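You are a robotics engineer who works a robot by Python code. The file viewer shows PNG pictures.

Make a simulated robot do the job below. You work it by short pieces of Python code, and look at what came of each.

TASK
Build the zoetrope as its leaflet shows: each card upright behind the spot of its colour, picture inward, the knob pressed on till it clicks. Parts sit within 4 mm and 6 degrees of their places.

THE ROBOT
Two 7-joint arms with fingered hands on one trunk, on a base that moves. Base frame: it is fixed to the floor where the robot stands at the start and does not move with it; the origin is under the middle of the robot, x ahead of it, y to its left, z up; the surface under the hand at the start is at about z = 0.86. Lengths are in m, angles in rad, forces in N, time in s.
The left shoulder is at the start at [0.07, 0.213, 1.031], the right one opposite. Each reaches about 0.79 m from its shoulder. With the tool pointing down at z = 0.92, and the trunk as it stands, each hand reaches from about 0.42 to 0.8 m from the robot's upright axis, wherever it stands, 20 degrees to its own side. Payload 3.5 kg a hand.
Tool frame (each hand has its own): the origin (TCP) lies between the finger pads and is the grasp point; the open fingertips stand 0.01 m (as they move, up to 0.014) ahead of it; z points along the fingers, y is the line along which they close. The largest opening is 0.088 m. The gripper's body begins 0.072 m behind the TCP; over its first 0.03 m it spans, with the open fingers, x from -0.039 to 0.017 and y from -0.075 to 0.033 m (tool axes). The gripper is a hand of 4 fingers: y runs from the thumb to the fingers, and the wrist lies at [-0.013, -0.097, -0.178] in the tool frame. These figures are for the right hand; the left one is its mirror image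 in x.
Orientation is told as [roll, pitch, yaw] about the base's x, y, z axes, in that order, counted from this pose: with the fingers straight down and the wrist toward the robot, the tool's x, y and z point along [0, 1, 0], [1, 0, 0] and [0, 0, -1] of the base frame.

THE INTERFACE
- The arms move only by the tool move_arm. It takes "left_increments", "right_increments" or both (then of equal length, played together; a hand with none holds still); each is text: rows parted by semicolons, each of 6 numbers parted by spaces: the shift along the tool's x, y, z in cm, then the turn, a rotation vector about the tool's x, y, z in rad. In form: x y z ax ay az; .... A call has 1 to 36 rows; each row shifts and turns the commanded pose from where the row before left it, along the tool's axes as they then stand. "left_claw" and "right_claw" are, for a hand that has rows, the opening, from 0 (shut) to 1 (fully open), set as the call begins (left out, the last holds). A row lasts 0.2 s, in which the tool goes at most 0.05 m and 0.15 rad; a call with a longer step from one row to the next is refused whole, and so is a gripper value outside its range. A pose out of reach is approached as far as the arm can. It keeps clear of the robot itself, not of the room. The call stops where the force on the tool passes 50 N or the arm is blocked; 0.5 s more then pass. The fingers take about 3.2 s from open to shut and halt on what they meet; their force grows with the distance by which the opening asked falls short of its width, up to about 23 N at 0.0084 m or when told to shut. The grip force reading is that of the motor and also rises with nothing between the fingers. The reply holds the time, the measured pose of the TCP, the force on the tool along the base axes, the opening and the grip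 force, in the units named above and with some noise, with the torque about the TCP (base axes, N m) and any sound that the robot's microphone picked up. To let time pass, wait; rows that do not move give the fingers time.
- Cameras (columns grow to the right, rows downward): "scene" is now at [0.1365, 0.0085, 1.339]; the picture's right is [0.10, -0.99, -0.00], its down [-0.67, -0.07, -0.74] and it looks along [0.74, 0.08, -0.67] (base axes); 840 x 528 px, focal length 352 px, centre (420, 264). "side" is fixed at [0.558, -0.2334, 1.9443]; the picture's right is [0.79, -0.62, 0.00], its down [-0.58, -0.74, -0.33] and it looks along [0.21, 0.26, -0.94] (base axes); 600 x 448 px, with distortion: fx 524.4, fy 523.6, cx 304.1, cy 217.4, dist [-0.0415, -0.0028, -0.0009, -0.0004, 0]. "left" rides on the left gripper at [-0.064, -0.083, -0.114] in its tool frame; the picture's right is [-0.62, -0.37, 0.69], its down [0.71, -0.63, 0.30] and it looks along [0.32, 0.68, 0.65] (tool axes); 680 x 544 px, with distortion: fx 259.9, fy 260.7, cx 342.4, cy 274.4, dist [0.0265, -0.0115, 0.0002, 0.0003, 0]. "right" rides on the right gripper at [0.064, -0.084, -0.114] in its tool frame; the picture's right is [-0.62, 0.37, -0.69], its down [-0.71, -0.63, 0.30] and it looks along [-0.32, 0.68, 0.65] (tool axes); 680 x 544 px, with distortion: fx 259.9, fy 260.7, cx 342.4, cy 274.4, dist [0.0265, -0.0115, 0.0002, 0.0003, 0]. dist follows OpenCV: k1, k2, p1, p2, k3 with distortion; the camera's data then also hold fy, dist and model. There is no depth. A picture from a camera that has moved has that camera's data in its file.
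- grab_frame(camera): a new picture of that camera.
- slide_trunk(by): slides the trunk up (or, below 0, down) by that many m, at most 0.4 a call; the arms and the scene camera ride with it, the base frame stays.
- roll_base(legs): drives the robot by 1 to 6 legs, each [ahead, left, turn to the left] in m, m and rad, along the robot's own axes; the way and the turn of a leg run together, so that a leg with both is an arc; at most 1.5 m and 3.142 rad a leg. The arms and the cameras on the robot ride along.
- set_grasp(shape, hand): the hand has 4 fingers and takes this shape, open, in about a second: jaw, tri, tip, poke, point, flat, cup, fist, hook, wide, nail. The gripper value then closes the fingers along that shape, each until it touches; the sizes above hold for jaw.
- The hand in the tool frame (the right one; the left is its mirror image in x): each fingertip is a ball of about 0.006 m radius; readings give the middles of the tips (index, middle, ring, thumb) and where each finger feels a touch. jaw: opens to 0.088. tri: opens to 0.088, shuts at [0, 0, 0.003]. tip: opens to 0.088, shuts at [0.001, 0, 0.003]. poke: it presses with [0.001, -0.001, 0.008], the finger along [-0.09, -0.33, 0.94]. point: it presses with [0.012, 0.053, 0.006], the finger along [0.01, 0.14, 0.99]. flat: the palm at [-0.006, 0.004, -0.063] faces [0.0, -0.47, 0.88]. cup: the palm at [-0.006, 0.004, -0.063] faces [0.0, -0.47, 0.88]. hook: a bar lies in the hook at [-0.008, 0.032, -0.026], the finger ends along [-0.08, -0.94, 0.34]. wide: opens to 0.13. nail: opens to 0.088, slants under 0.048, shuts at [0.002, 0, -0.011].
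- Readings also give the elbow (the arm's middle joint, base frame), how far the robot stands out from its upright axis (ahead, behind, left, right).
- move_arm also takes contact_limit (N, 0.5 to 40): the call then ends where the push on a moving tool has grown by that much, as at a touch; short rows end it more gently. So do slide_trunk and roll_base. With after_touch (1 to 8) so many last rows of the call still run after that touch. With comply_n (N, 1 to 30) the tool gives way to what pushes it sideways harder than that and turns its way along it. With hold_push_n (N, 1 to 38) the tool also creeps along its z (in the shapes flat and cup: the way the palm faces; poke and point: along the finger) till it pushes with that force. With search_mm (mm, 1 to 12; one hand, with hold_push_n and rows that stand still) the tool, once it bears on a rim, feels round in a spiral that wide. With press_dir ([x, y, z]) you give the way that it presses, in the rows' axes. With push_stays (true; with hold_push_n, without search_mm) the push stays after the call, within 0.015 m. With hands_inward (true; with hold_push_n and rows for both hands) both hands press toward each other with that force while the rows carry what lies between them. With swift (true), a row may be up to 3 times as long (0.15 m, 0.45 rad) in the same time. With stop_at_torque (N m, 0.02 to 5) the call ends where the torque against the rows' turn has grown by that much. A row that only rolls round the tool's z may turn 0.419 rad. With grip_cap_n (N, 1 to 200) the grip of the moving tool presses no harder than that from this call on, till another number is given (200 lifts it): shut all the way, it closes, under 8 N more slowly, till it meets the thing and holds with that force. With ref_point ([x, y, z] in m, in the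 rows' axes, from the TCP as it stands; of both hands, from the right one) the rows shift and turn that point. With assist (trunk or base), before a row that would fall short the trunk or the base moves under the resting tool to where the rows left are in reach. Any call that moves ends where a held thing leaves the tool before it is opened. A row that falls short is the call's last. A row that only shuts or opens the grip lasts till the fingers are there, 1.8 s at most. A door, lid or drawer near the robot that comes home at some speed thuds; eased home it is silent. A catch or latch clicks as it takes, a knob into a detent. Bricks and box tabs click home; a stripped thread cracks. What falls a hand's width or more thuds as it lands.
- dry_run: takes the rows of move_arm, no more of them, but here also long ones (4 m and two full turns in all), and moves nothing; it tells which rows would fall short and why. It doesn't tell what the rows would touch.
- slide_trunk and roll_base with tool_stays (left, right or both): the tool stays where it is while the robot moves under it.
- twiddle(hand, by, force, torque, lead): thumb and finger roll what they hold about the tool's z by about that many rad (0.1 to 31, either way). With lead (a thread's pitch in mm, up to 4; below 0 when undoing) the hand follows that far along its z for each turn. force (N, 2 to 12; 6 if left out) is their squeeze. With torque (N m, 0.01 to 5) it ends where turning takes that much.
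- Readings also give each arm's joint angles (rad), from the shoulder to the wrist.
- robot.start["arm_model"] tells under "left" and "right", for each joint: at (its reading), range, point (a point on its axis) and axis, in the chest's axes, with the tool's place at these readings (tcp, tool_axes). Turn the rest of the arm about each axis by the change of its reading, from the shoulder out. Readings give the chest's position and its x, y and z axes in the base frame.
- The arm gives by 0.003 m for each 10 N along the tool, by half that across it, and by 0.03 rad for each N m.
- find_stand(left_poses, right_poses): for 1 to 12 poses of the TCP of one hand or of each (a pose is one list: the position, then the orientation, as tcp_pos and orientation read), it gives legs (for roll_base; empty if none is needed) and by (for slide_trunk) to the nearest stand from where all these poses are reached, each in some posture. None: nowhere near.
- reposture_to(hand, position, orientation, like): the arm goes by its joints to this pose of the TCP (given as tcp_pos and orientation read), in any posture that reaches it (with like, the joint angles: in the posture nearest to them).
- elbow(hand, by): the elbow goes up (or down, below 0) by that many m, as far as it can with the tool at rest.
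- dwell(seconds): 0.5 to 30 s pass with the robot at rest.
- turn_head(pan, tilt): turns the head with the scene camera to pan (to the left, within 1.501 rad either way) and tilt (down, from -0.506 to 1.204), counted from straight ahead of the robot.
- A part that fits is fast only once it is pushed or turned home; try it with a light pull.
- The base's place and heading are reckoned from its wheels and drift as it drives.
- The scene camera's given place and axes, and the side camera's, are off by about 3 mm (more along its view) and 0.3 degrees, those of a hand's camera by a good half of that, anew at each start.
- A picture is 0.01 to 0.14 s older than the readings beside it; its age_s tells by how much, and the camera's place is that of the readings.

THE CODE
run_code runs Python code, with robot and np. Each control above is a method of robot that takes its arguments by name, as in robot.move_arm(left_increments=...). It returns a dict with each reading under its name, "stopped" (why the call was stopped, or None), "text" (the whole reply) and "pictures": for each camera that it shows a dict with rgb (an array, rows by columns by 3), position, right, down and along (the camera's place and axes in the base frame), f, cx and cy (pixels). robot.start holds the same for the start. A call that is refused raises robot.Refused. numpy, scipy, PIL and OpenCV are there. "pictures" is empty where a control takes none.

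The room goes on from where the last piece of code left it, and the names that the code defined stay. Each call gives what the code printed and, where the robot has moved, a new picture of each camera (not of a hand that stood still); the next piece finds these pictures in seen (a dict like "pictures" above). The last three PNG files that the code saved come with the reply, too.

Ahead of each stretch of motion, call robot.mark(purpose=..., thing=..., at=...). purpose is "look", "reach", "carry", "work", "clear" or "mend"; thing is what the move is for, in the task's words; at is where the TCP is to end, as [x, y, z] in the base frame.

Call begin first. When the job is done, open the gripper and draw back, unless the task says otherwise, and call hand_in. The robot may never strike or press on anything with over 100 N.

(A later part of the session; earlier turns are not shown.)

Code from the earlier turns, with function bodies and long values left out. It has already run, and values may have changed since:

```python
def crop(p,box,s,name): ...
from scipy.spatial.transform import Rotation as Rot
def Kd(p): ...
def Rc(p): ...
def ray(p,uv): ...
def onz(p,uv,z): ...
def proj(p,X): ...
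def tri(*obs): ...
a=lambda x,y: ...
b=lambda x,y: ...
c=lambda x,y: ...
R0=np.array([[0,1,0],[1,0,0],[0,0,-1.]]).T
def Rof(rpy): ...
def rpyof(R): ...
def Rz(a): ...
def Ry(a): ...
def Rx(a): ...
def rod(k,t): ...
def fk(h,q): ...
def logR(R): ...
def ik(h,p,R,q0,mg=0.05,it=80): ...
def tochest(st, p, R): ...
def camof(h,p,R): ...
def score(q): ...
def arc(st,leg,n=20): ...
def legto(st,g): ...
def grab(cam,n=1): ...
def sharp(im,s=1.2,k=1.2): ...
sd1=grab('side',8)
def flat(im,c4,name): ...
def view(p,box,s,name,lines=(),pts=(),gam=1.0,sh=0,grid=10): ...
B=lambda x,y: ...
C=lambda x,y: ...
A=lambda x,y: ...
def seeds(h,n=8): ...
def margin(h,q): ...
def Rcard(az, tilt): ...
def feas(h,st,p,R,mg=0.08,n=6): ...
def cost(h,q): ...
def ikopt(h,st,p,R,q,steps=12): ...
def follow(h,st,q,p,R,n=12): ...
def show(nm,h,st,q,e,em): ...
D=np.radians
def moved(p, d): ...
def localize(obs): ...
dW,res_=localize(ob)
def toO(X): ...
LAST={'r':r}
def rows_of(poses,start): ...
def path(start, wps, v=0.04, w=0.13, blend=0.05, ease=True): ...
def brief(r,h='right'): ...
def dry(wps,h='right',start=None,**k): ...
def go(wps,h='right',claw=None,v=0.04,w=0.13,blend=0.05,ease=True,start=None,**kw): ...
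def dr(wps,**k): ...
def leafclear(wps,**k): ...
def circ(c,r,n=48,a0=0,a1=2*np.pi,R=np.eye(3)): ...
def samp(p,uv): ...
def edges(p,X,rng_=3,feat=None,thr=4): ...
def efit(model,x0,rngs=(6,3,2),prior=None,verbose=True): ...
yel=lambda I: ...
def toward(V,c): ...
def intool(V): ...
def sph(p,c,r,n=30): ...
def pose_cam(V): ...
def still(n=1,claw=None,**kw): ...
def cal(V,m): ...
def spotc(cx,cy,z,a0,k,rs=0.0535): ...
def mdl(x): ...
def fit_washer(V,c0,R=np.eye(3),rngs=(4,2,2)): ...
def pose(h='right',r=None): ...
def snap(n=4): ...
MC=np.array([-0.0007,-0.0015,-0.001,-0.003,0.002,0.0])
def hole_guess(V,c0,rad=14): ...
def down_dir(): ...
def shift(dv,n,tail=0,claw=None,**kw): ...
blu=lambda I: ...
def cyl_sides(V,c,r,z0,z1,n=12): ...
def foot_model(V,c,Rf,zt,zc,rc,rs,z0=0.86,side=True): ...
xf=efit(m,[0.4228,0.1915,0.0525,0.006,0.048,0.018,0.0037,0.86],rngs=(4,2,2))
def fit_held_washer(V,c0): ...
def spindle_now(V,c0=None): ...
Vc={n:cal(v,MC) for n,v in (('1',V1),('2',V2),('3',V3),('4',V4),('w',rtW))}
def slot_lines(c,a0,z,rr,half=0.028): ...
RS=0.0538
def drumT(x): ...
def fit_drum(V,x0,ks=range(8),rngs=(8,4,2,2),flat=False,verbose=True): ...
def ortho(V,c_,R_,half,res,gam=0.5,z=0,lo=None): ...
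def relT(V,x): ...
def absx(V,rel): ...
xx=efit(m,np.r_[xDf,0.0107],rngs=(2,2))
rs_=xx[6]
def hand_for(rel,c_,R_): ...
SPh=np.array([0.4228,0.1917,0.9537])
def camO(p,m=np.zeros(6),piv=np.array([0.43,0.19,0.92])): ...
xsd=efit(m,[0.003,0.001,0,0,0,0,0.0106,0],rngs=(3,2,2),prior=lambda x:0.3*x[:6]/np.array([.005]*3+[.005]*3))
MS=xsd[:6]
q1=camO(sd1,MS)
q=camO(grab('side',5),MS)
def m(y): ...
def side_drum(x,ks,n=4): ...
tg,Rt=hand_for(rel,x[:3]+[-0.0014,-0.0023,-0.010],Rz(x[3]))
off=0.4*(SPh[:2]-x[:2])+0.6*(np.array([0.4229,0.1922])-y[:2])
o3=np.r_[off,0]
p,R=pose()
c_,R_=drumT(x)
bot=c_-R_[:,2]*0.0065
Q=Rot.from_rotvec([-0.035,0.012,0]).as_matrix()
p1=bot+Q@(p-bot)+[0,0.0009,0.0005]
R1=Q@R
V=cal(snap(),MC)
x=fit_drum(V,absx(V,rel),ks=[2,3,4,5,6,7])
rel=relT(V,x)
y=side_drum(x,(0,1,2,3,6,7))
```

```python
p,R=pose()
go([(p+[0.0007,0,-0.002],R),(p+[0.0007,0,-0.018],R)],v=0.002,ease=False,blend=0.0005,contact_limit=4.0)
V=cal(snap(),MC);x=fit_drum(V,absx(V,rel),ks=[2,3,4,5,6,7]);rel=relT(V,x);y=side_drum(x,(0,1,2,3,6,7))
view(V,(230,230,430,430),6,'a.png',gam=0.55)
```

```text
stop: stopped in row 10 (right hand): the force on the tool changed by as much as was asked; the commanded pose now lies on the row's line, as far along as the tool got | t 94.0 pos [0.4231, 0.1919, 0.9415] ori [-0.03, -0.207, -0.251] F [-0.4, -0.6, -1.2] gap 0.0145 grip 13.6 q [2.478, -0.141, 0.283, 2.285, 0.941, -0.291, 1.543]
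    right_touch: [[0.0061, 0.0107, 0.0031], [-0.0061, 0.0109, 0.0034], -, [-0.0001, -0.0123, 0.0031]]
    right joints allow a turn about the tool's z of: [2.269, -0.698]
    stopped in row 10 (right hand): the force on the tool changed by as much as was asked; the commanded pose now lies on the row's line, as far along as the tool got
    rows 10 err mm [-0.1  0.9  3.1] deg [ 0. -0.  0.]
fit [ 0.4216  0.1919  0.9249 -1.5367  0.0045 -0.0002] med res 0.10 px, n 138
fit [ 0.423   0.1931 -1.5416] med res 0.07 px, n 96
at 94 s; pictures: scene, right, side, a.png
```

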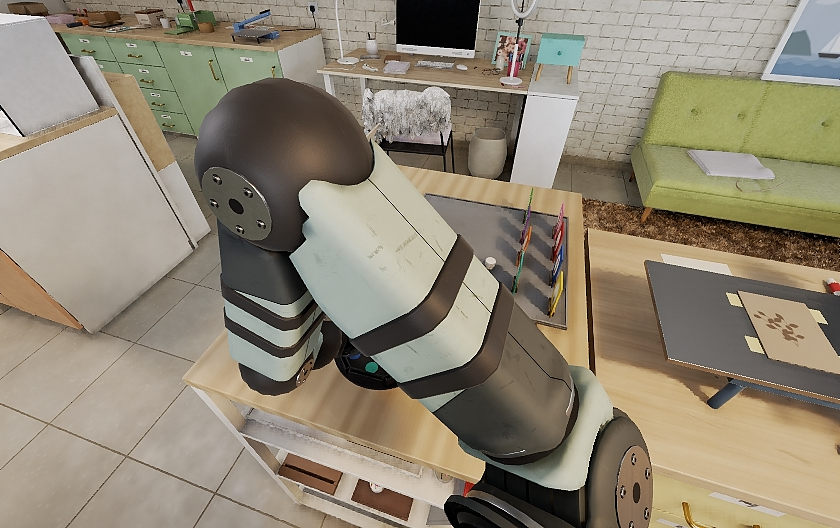

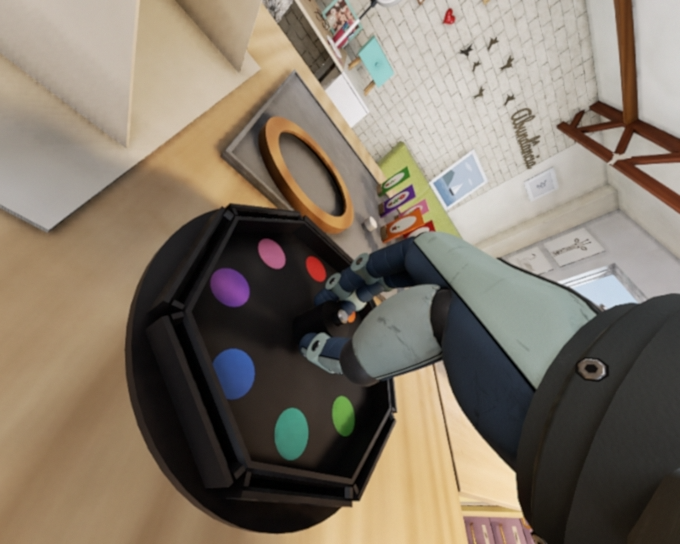

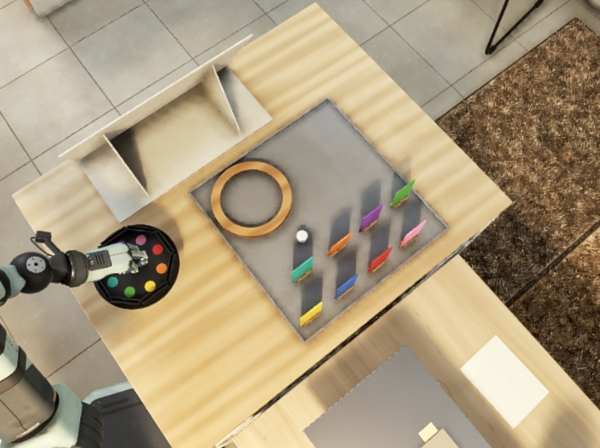

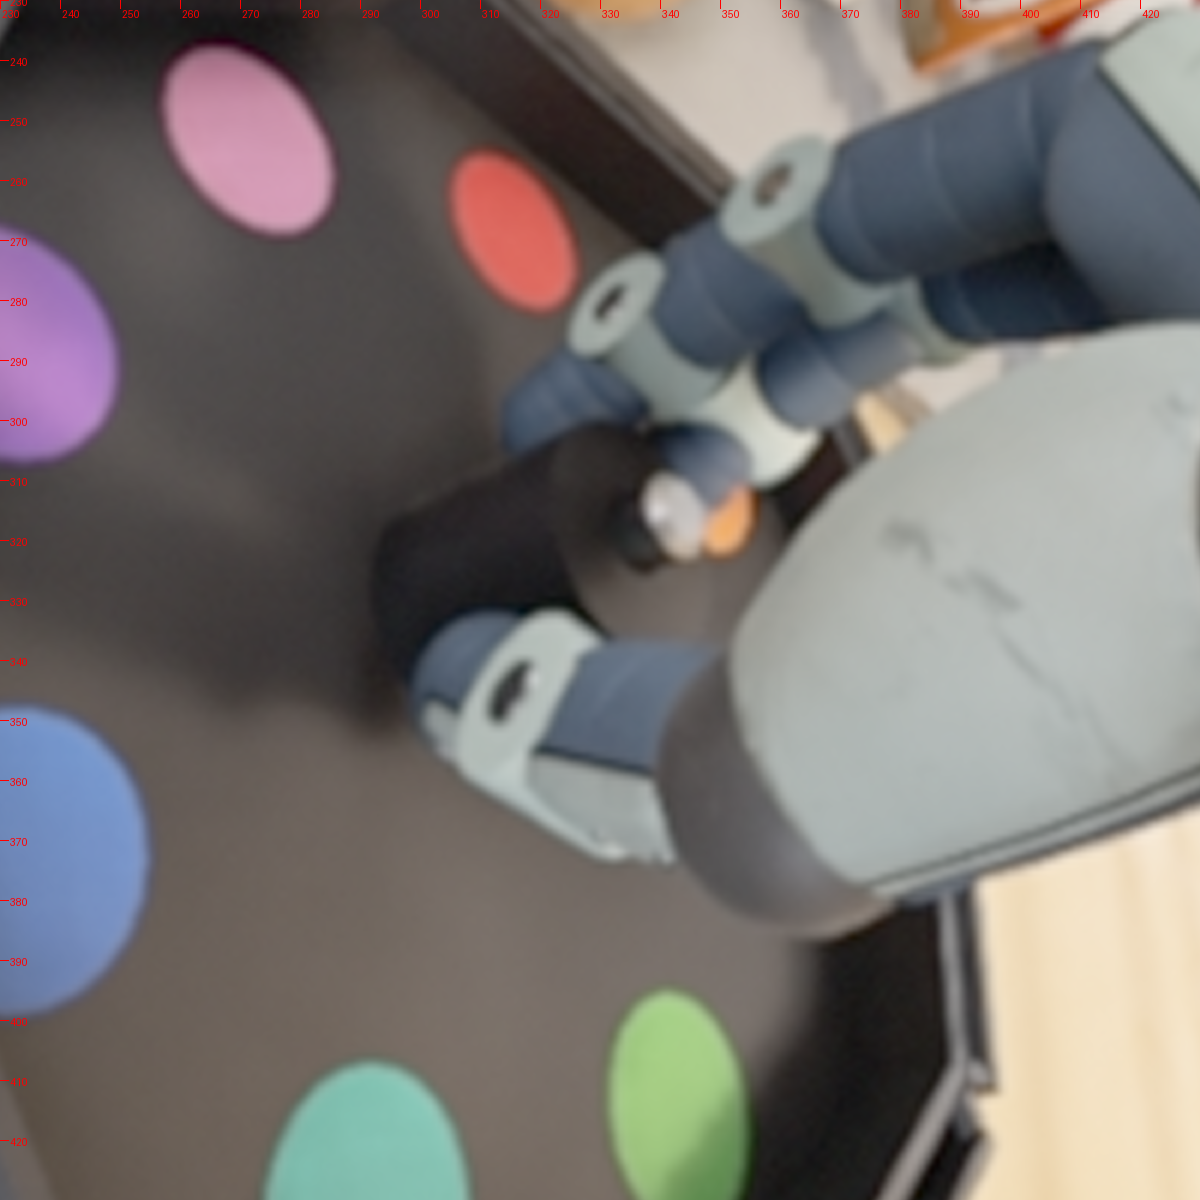

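```python
xDrum=x.copy();p,R=pose()
KN=np.array([0.7353,0.0506,0.889]);Rk=Rcard(D(0),0)
robot.mark(purpose='clear',thing='drum',at=(p+[0,0,0.04]).tolist())
up=100*R.T@[0,0,1.]
r=robot.move_arm(right_increments='; '.join('%.4f %.4f %.4f 0 0 0'%tuple(up*s) for s in (0,0,0,0.001,0.003,0.008,0.014,0.014)),right_claw=0.42);LAST['r']=r;brief(r)
V=cal(snap(),MC);xDrum=fit_drum(V,xDrum,ks=[1,2,3,4,5,6,7]);V8=V
assert abs(xDrum[2]-0.925)<0.002
robot.mark(purpose='reach',thing='knob',at=[KN[0],KN[1],0.886])
wps=[([0.52,0.16,1.0],Rz(D(-15))@Ry(-D(6))@R0),(KN+[-0.01,0.012,0.08],Rk),(KN+[0,0.003,0.028],Rk)]
t_=dr(wps+[(KN,Rk)]);print(t_);assert t_.startswith('every')
go(wps,v=0.035,claw=0.5,grip_cap_n=6)
V=cal(snap(),MC);V9=V
view(V,(230,260,400,410),7,'a.png',lines=[circ(KN,0.012),circ([KN[0],KN[1],0.8665],0.009)])
```

```text
stop: None | t 97.1 pos [0.4224, 0.1924, 0.9795] ori [-0.03, -0.207, -0.251] F [-0.4, -0.1, 1.0] gap 0.0369 grip 0.0 q [2.62, -0.127, 0.298, 2.299, 0.951, -0.379, 1.449]
    right joints allow a turn about the tool's z of: [2.443, -0.524]
fit [ 0.4214  0.1928  0.9231 -1.5385  0.0048 -0.0007] med res 0.12 px, n 166
every row is in reach
stop: None | t 100.6 pos [0.7356, 0.0534, 0.9199] ori [-0.006, -0.001, -0.004] F [-0.2, 0.6, 0.4] gap 0.0424 grip 0.0 q [2.63, 0.665, -0.716, 1.724, 0.248, 0.033, 0.188]
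    right joints allow a turn about the tool's z of: [1.92, -2.269]
    rows 13 err mm [ 0.3 -0.2  2.9] deg [-0.34 -0.06 -0.23]
at 101 s; pictures: scene, right, side, a.png
```

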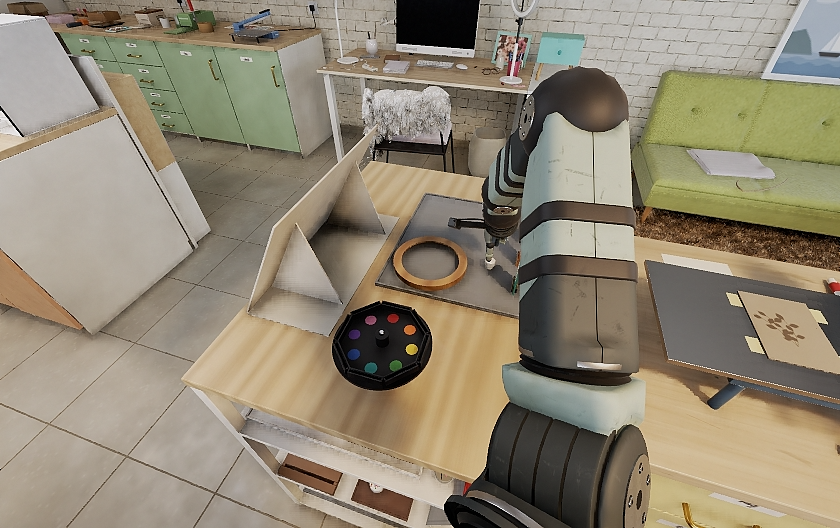

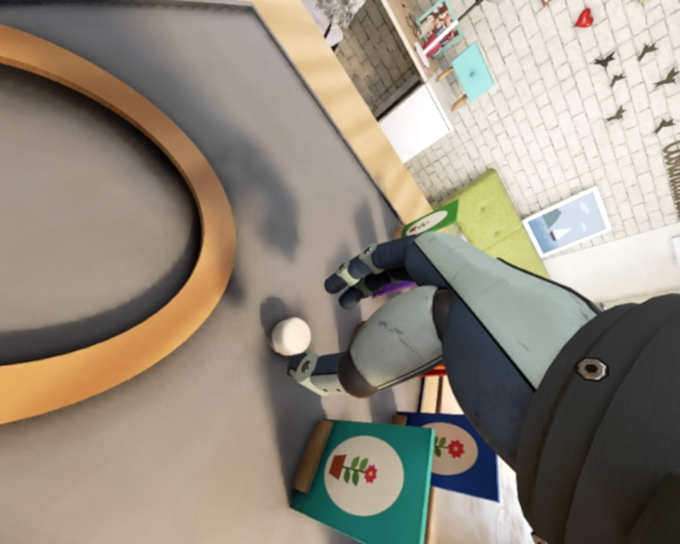

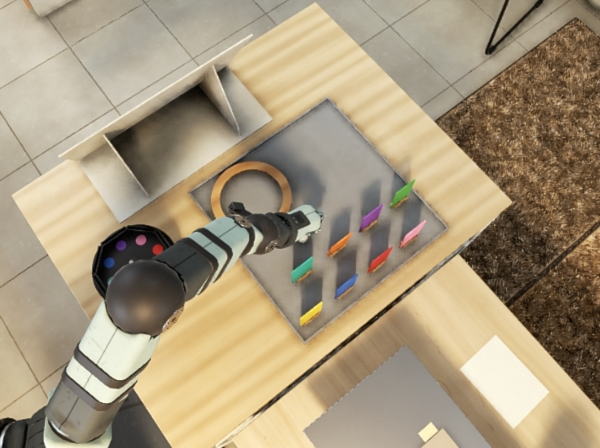

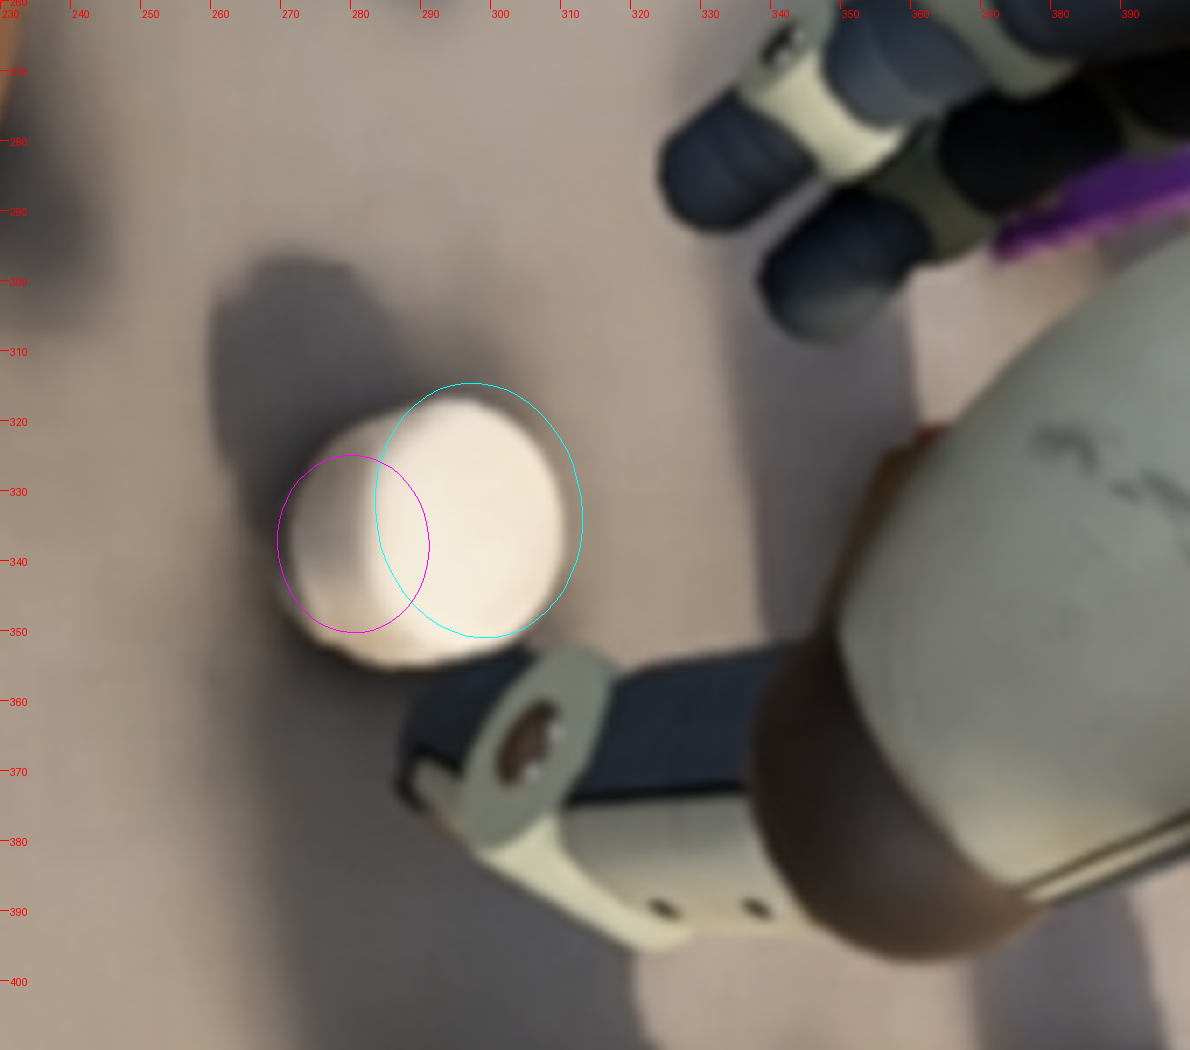

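```python
def knob_model(V,c,r,h,rt_,R_=np.eye(3),full=True):
    c=np.array(c);d_=R_.T@(V['position']-c);a_=np.arctan2(d_[1],d_[0]);b_=np.arccos(r/np.hypot(*d_[:2]))
    L=[circ([0,0,0],rt_,20,a_+2.0,a_+4.3),circ([0,0,-h],r,20,a_-1.4,a_+1.4)]+[np.linspace([r*np.cos(a_+s*b_),r*np.sin(a_+s*b_),-h+.001],[r*np.cos(a_+s*b_),r*np.sin(a_+s*b_),-0.002],8) for s in (1,-1)]
    return [(V,c+l@R_.T) for l in L]
m=lambda x:sum([knob_model(V_,x[:3],*x[3:6]) for V_ in (V9,Vc['4'],Vc['2'],Vc['1'])],[])
xk=efit(m,[0.7353,0.0508,0.887,0.012,0.012,0.011],rngs=(3,2,2))
x9=efit(lambda x:knob_model(V9,[x[0],x[1],xk[2]],*xk[3:6]),xk[:2],rngs=(2,2))
view(V9,(260,300,330,370),12,'a.png',lines=[q[1] for q in m(xk)[:4]])
view(Vc['4'],(250,240,320,310),12,'b.png',lines=[q[1] for q in m(xk)[4:8]]+[circ([xk[0],xk[1],0.8665],0.009)])
```

```text
fit [0.7325 0.0519 0.8899 0.0118 0.0115 0.0113] med res 0.25 px, n 218
fit [0.7324 0.0517] med res 0.08 px, n 56
at 101 s; pictures: a.png, b.png
```

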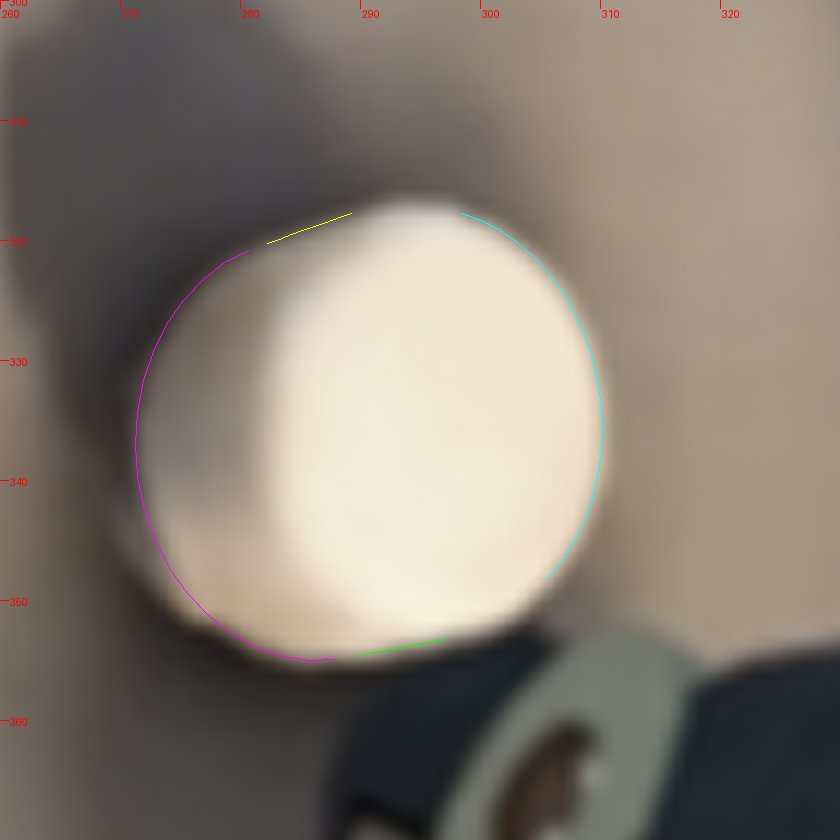

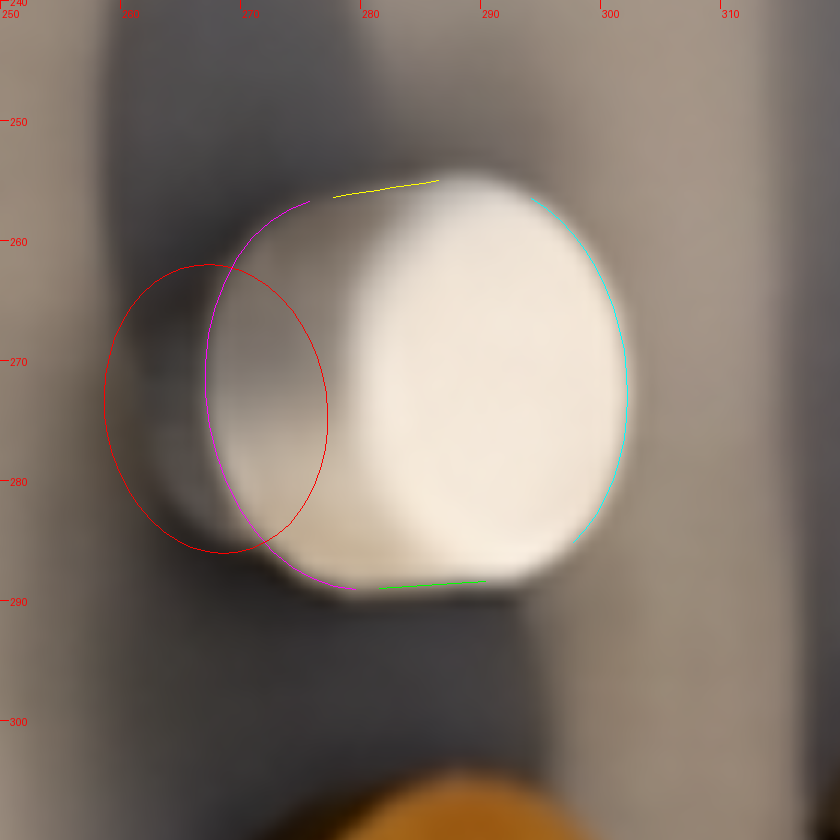

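```python
KN=np.array([0.7328,0.0515,0.8893])
go([([KN[0],KN[1],0.903],Rk),([KN[0],KN[1],0.8872],Rk)],v=0.007,blend=0.008)
V=cal(snap(),MC);x=efit(lambda x:knob_model(V,x,*xk[3:6])[:3],KN,rngs=(3,2,2),prior=lambda x:np.array([(x[2]-0.8895)/0.0003]));p,R=V['pose'];tips=np.array(LAST['r']['right_fingertips']);tw=p+tips[[0,1,3]]@R.T-x;print(tw)
mid=(tw[0]+tw[1])/4+tw[2]/2;print(mid)
if np.linalg.norm(mid[:2])<0.0025 and -0.008<mid[2]<-0.0045:
    still(4,claw=0.0,grip_cap_n=6);print(LAST['r']['right_fingertips'])
V=cal(snap(),MC);view(V,(280,270,380,370),11,'a.png',lines=[q[1] for q in knob_model(V,x,*xk[3:6])])
```

```text
stop: None | t 102.4 pos [0.7348, 0.0526, 0.8861] ori [0.0, 0.002, 0.005] F [0.2, 0.3, 0.5] gap 0.0424 grip 0.0 q [2.56, 0.73, -0.684, 1.714, 0.227, 0.103, 0.185]
    right joints allow a turn about the tool's z of: [1.92, -2.269]
    rows 7 err mm [ 2.   1.1 -1.1] deg [-0.    0.11  0.29]
fit [0.7341 0.0526 0.8882] med res 0.10 px, n 49
[[ 0.0278  0.0087 -0.0061]
 [ 0.0274 -0.0075 -0.0049]
 [-0.0277 -0.0001 -0.0051]]
[-0.0001  0.0002 -0.0053]
stop: None | t 104.8 pos [0.7347, 0.0526, 0.8862] ori [0.0, 0.002, 0.005] F [0.7, -0.1, -0.4] gap 0.0148 grip 6.1 q [2.56, 0.73, -0.684, 1.714, 0.227, 0.103, 0.185]
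    right_mean force: [-0.05, -0.08, -0.02]
    right_touch: [[0.006, 0.0077, 0.0049], [-0.006, 0.0105, 0.0041], -, [-0.0002, -0.0116, 0.0029]]
    right joints allow a turn about the tool's z of: [1.92, -2.269]
[[0.0078, 0.0118, 0.004], [-0.0082, 0.0142, 0.0026], [-0.0212, -0.0051, -0.0527], [-0.0001, -0.0175, 0.0017]]
at 105 s; pictures: scene, right, side, a.png
```

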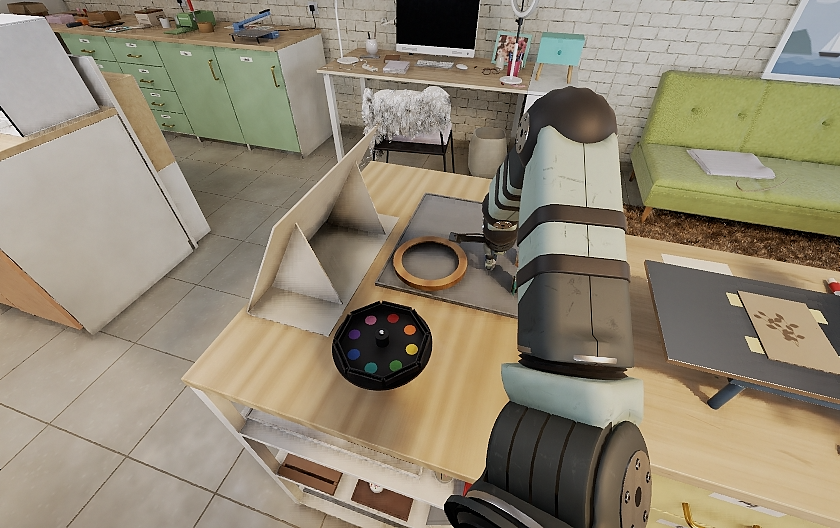

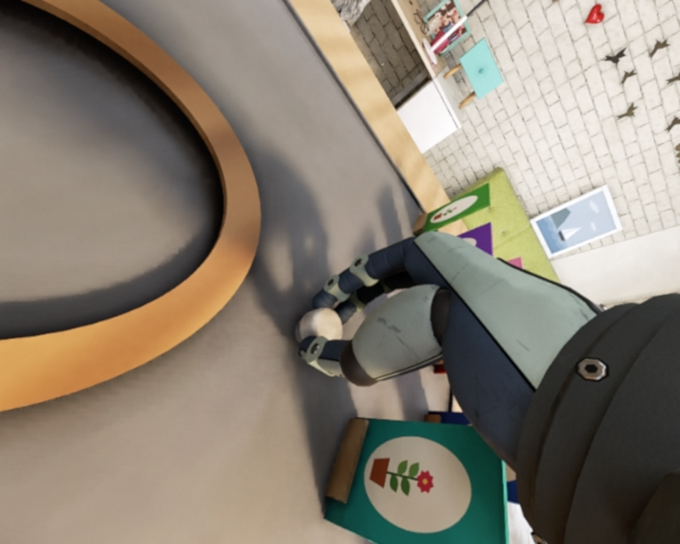

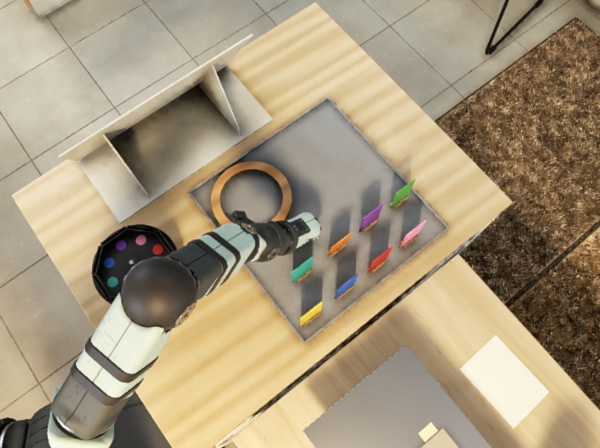

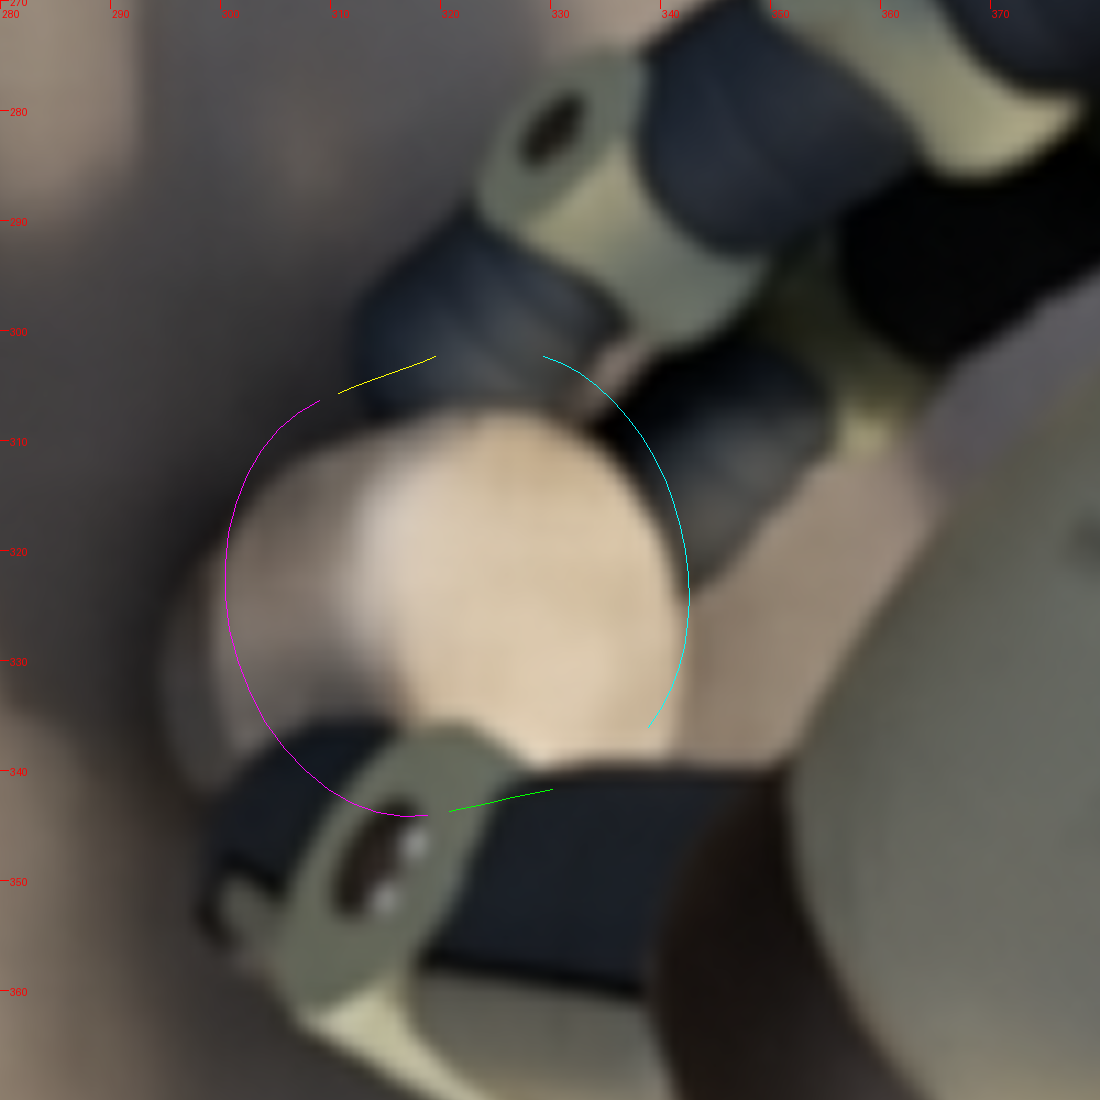

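```python
p,R=pose();KT=np.array([0,-0.0038,-0.002]);Rp=Rcard(D(-35),0)
tg=np.array([0.422,0.192,0.9537+0.013+0.022])-Rp@KT
robot.mark(purpose='carry',thing='knob',at=(tg-[0,0,0.018]).tolist())
wps=[(p+[-0.003,0.004,0.085],R),([0.58,0.135,1.005],Rcard(D(-25),0)),(tg+[0.02,-0.005,0.01],Rp),(tg,Rp)]
t_=dr(wps+[(tg-[0,0,0.025],Rp)]);print(t_,leafclear(wps));assert t_.startswith('every')
go(wps,v=0.03)
V=cal(snap(),MC);p,R=V['pose'];x=fit_drum(V,xDrum,ks=[1,2,3,4,5,6]);print(LAST['r']['right_fingertips'])
view(V,(260,270,380,380),10,'a.png',gam=0.7,lines=[q[1] for q in knob_model(V,p+R@KT,*xk[3:6])]+[circ([x[0],x[1],x[2]+0.029],0.0037),circ([x[0],x[1],x[2]+0.0237],0.012)])
```

```text
every row is in reach 0.05835867885431641
stop: None | t 109.1 pos [0.4229, 0.1896, 0.9862] ori [0.002, -0.005, -0.616] F [0.9, 0.2, 0.3] gap 0.0146 grip 5.8 q [2.69, -0.12, 0.096, 2.19, 0.677, -0.639, 1.597]
    right_touch: [[0.0064, 0.0079, 0.0043], [-0.0061, 0.009, 0.0033], -, [0.0002, -0.013, 0.0032]]
    right joints allow a turn about the tool's z of: [2.094, -0.873]
    rows 16 err mm [-2.2 -0.2 -0.5] deg [-0.07 -0.3  -0.29]
fit [ 0.4221  0.1932  0.9252 -1.5394  0.0032 -0.0039] med res 0.09 px, n 138
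[[0.0078, 0.0118, 0.004], [-0.0078, 0.0127, 0.0035], [-0.0205, -0.003, -0.0552], [-0.0002, -0.0174, 0.0036]]
at 109 s; pictures: scene, right, side, a.png
```

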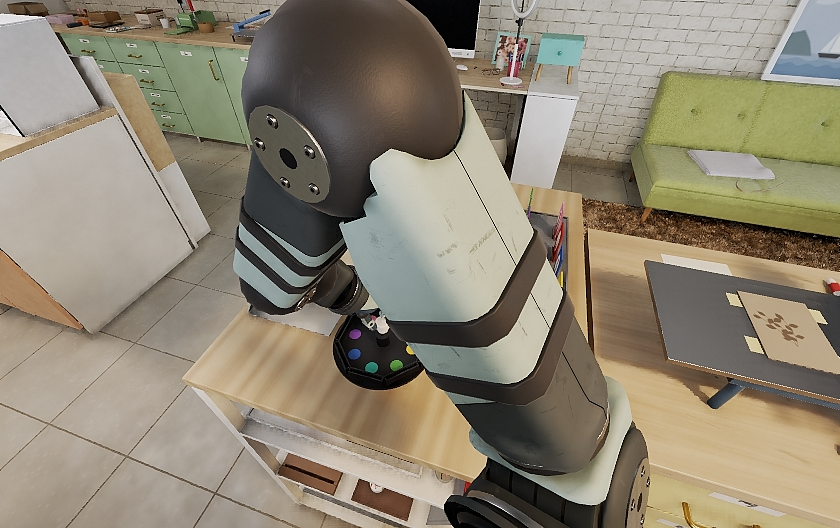

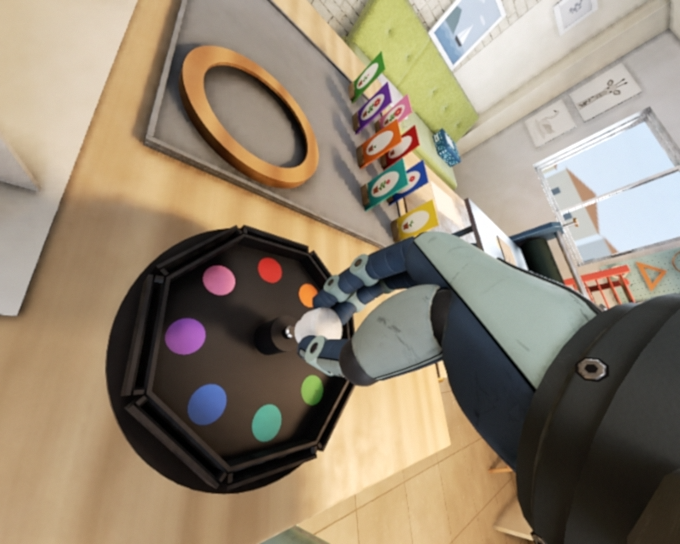

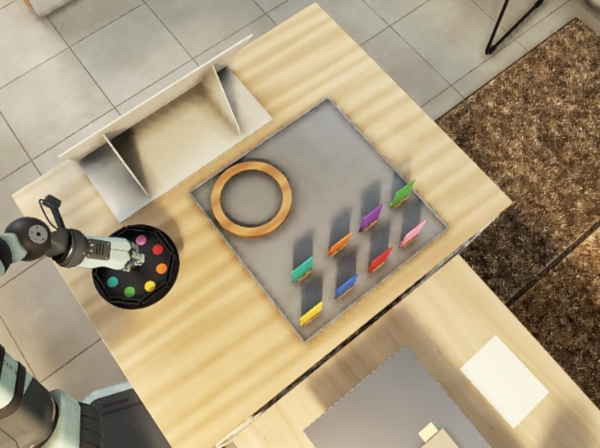

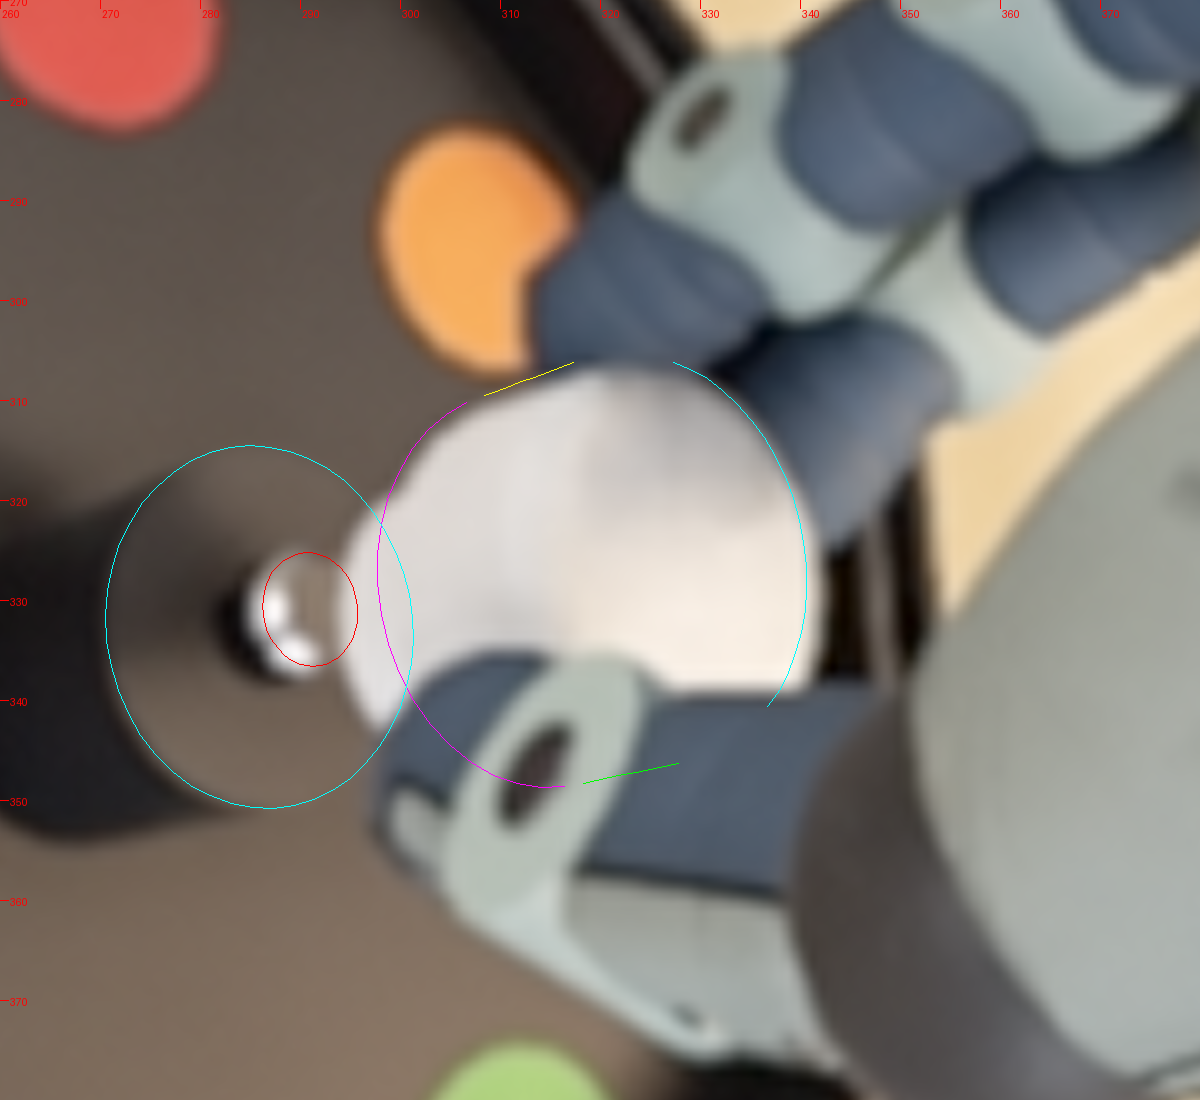

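```python
xDrum=x.copy()
def held_knob(V):
    p,R=V['pose']
    def m(k):
        L=knob_model(V,p+R@k,*xk[3:6]);return [L[0],(V,L[1][1][:7]),L[3]]
    k=efit(m,KT,rngs=(3,2,2),prior=lambda k:np.array([k[0]/0.0004,(k[2]+0.0025)/0.0007])*0.3);return k,[q[1] for q in m(k)]
KT,L=held_knob(V);kc=p+R@KT;print(kc,'offset',(xDrum[:2]-kc[:2])*1e3)
H=grab('scene',4)
def shiftcam(p,d): q=dict(p);q['position']=p['position']+d;return q
c_,R_=drumT(xDrum)
dH=efit(lambda d:[(shiftcam(H,np.r_[d,0]),c_+circ(spotc(0,0,0,0,k,RS),rs_,16)@R_.T,None,12) for k in (4,5,6,7)],[0,0],rngs=(3,2));Hc=shiftcam(H,np.r_[dH,0])
view(Hc,(360,305,405,355),22,'b.png',gam=0.7,lines=[q[1] for q in knob_model(Hc,kc,*xk[3:6])]+[circ(kc-[0,0,0.0215],0.009),circ(c_+[0,0,0.0237],0.012)])
view(V,(260,270,380,380),8,'a.png',gam=0.7,lines=L+[circ(kc-[0,0,0.0215],0.009)])
```

```text
fit [ 0.0001 -0.0056 -0.004 ] med res 0.11 px, n 34
[0.4184 0.1929 0.9902] offset [3.696  0.2625]
fit [0.0003 0.0004] med res 0.09 px, n 64
at 109 s; pictures: b.png, a.png
```

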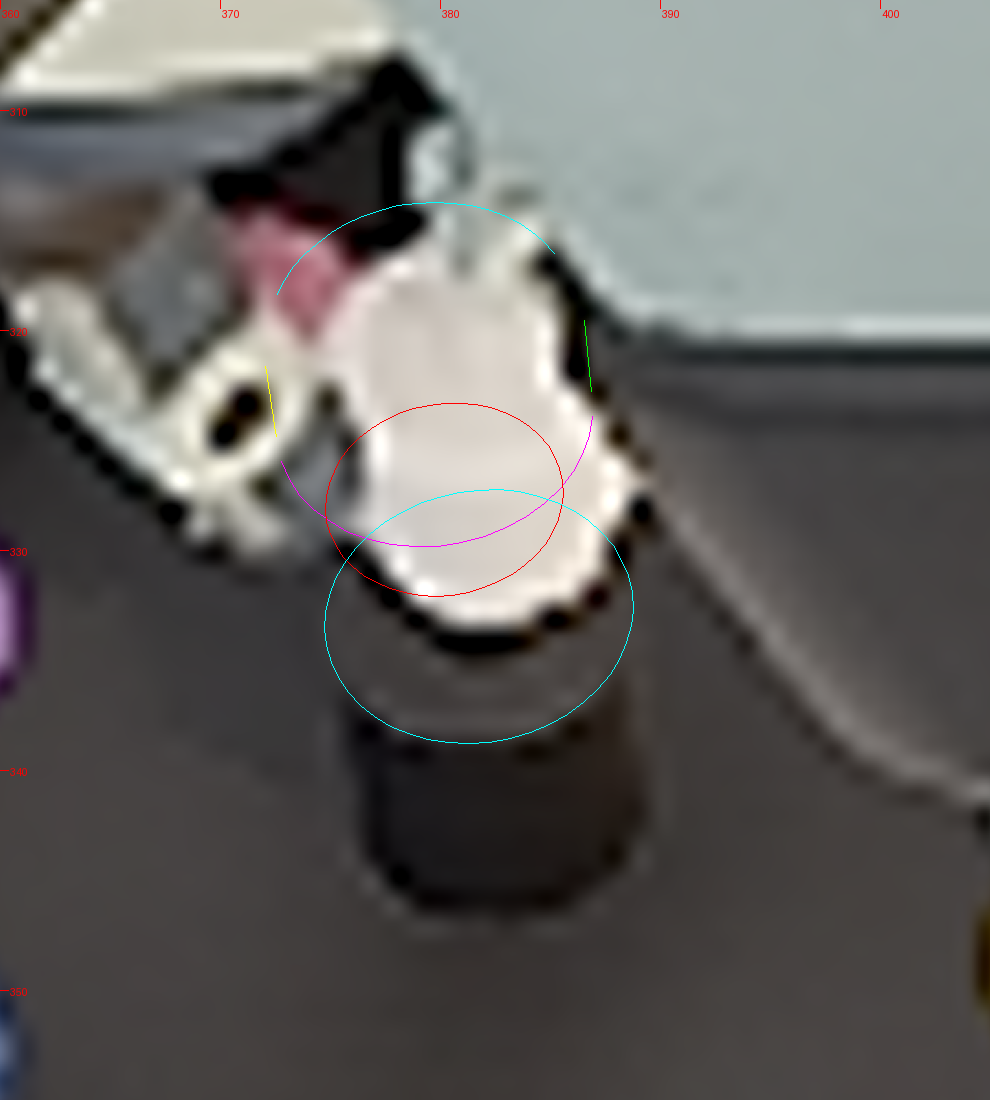

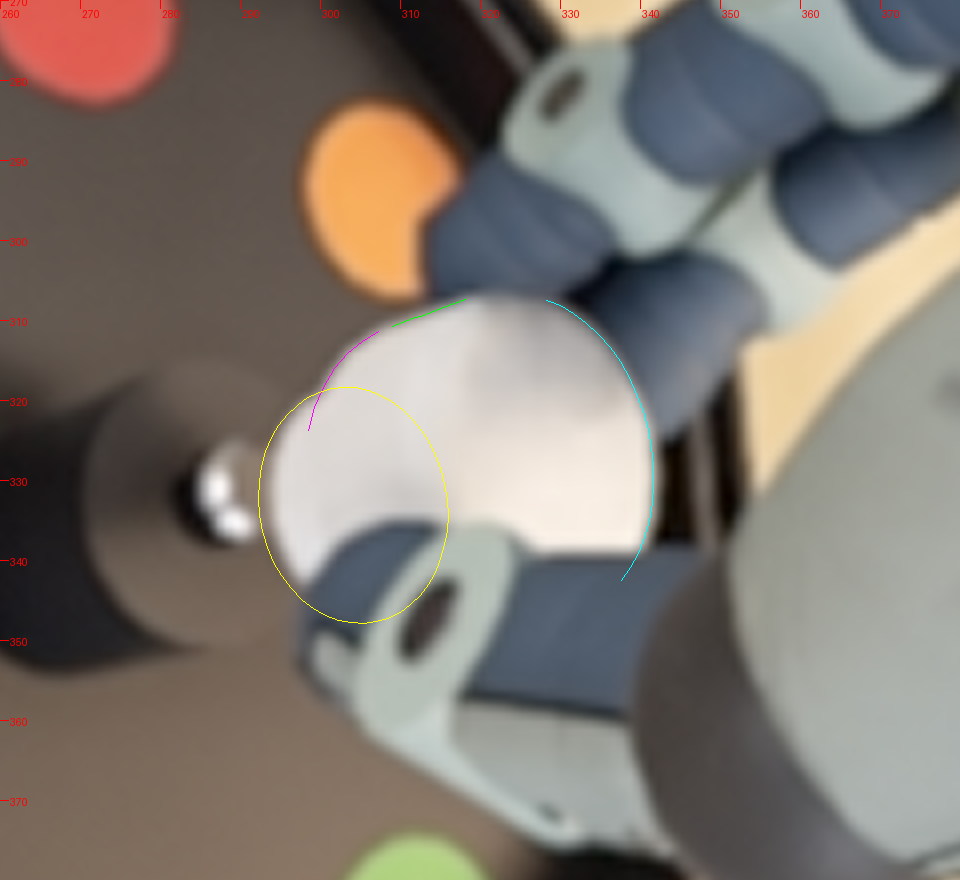

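```python
def held_knob2(V,Hc,k0):
    p,R=V['pose']
    def m(k):
        c=p+R@k[:3];L=knob_model(V,c,*xk[3:6]);LH=knob_model(Hc,c,*xk[3:6]);b_=c-[0,0,0.0215];a1=toward(V,c);a2=toward(Hc,c)
        return [L[0],(V,L[1][1][:5]),L[3],(V,circ(b_,k[3],12,a1-0.7,a1+0.8)),(Hc,circ(b_,k[3],14,a2-0.9,a2+0.9)),(Hc,LH[1][1][13:]),(Hc,LH[0][1][14:])]
    k=efit(m,k0,rngs=(2,2,2));return k,[q[1] for q in m(k)]
k,L=held_knob2(V,Hc,[-0.002,-0.003,0,0.0085]);KT=k[:3];kc=p+R@KT;print(kc,'offset',(xDrum[:2]-kc[:2])*1e3)
view(Hc,(360,305,405,355),18,'b.png',gam=0.7,lines=L[4:]+[circ(c_+[0,0,0.0237],0.012),circ(c_,0.012)])
view(V,(260,270,380,380),8,'a.png',gam=0.7,lines=L[:4])
```

```text
fit [-0.0018 -0.0025 -0.0003  0.0089] med res 0.20 px, n 70
[0.4198 0.1895 0.9865] offset [2.3056 3.6467]
at 109 s; pictures: b.png, a.png
```

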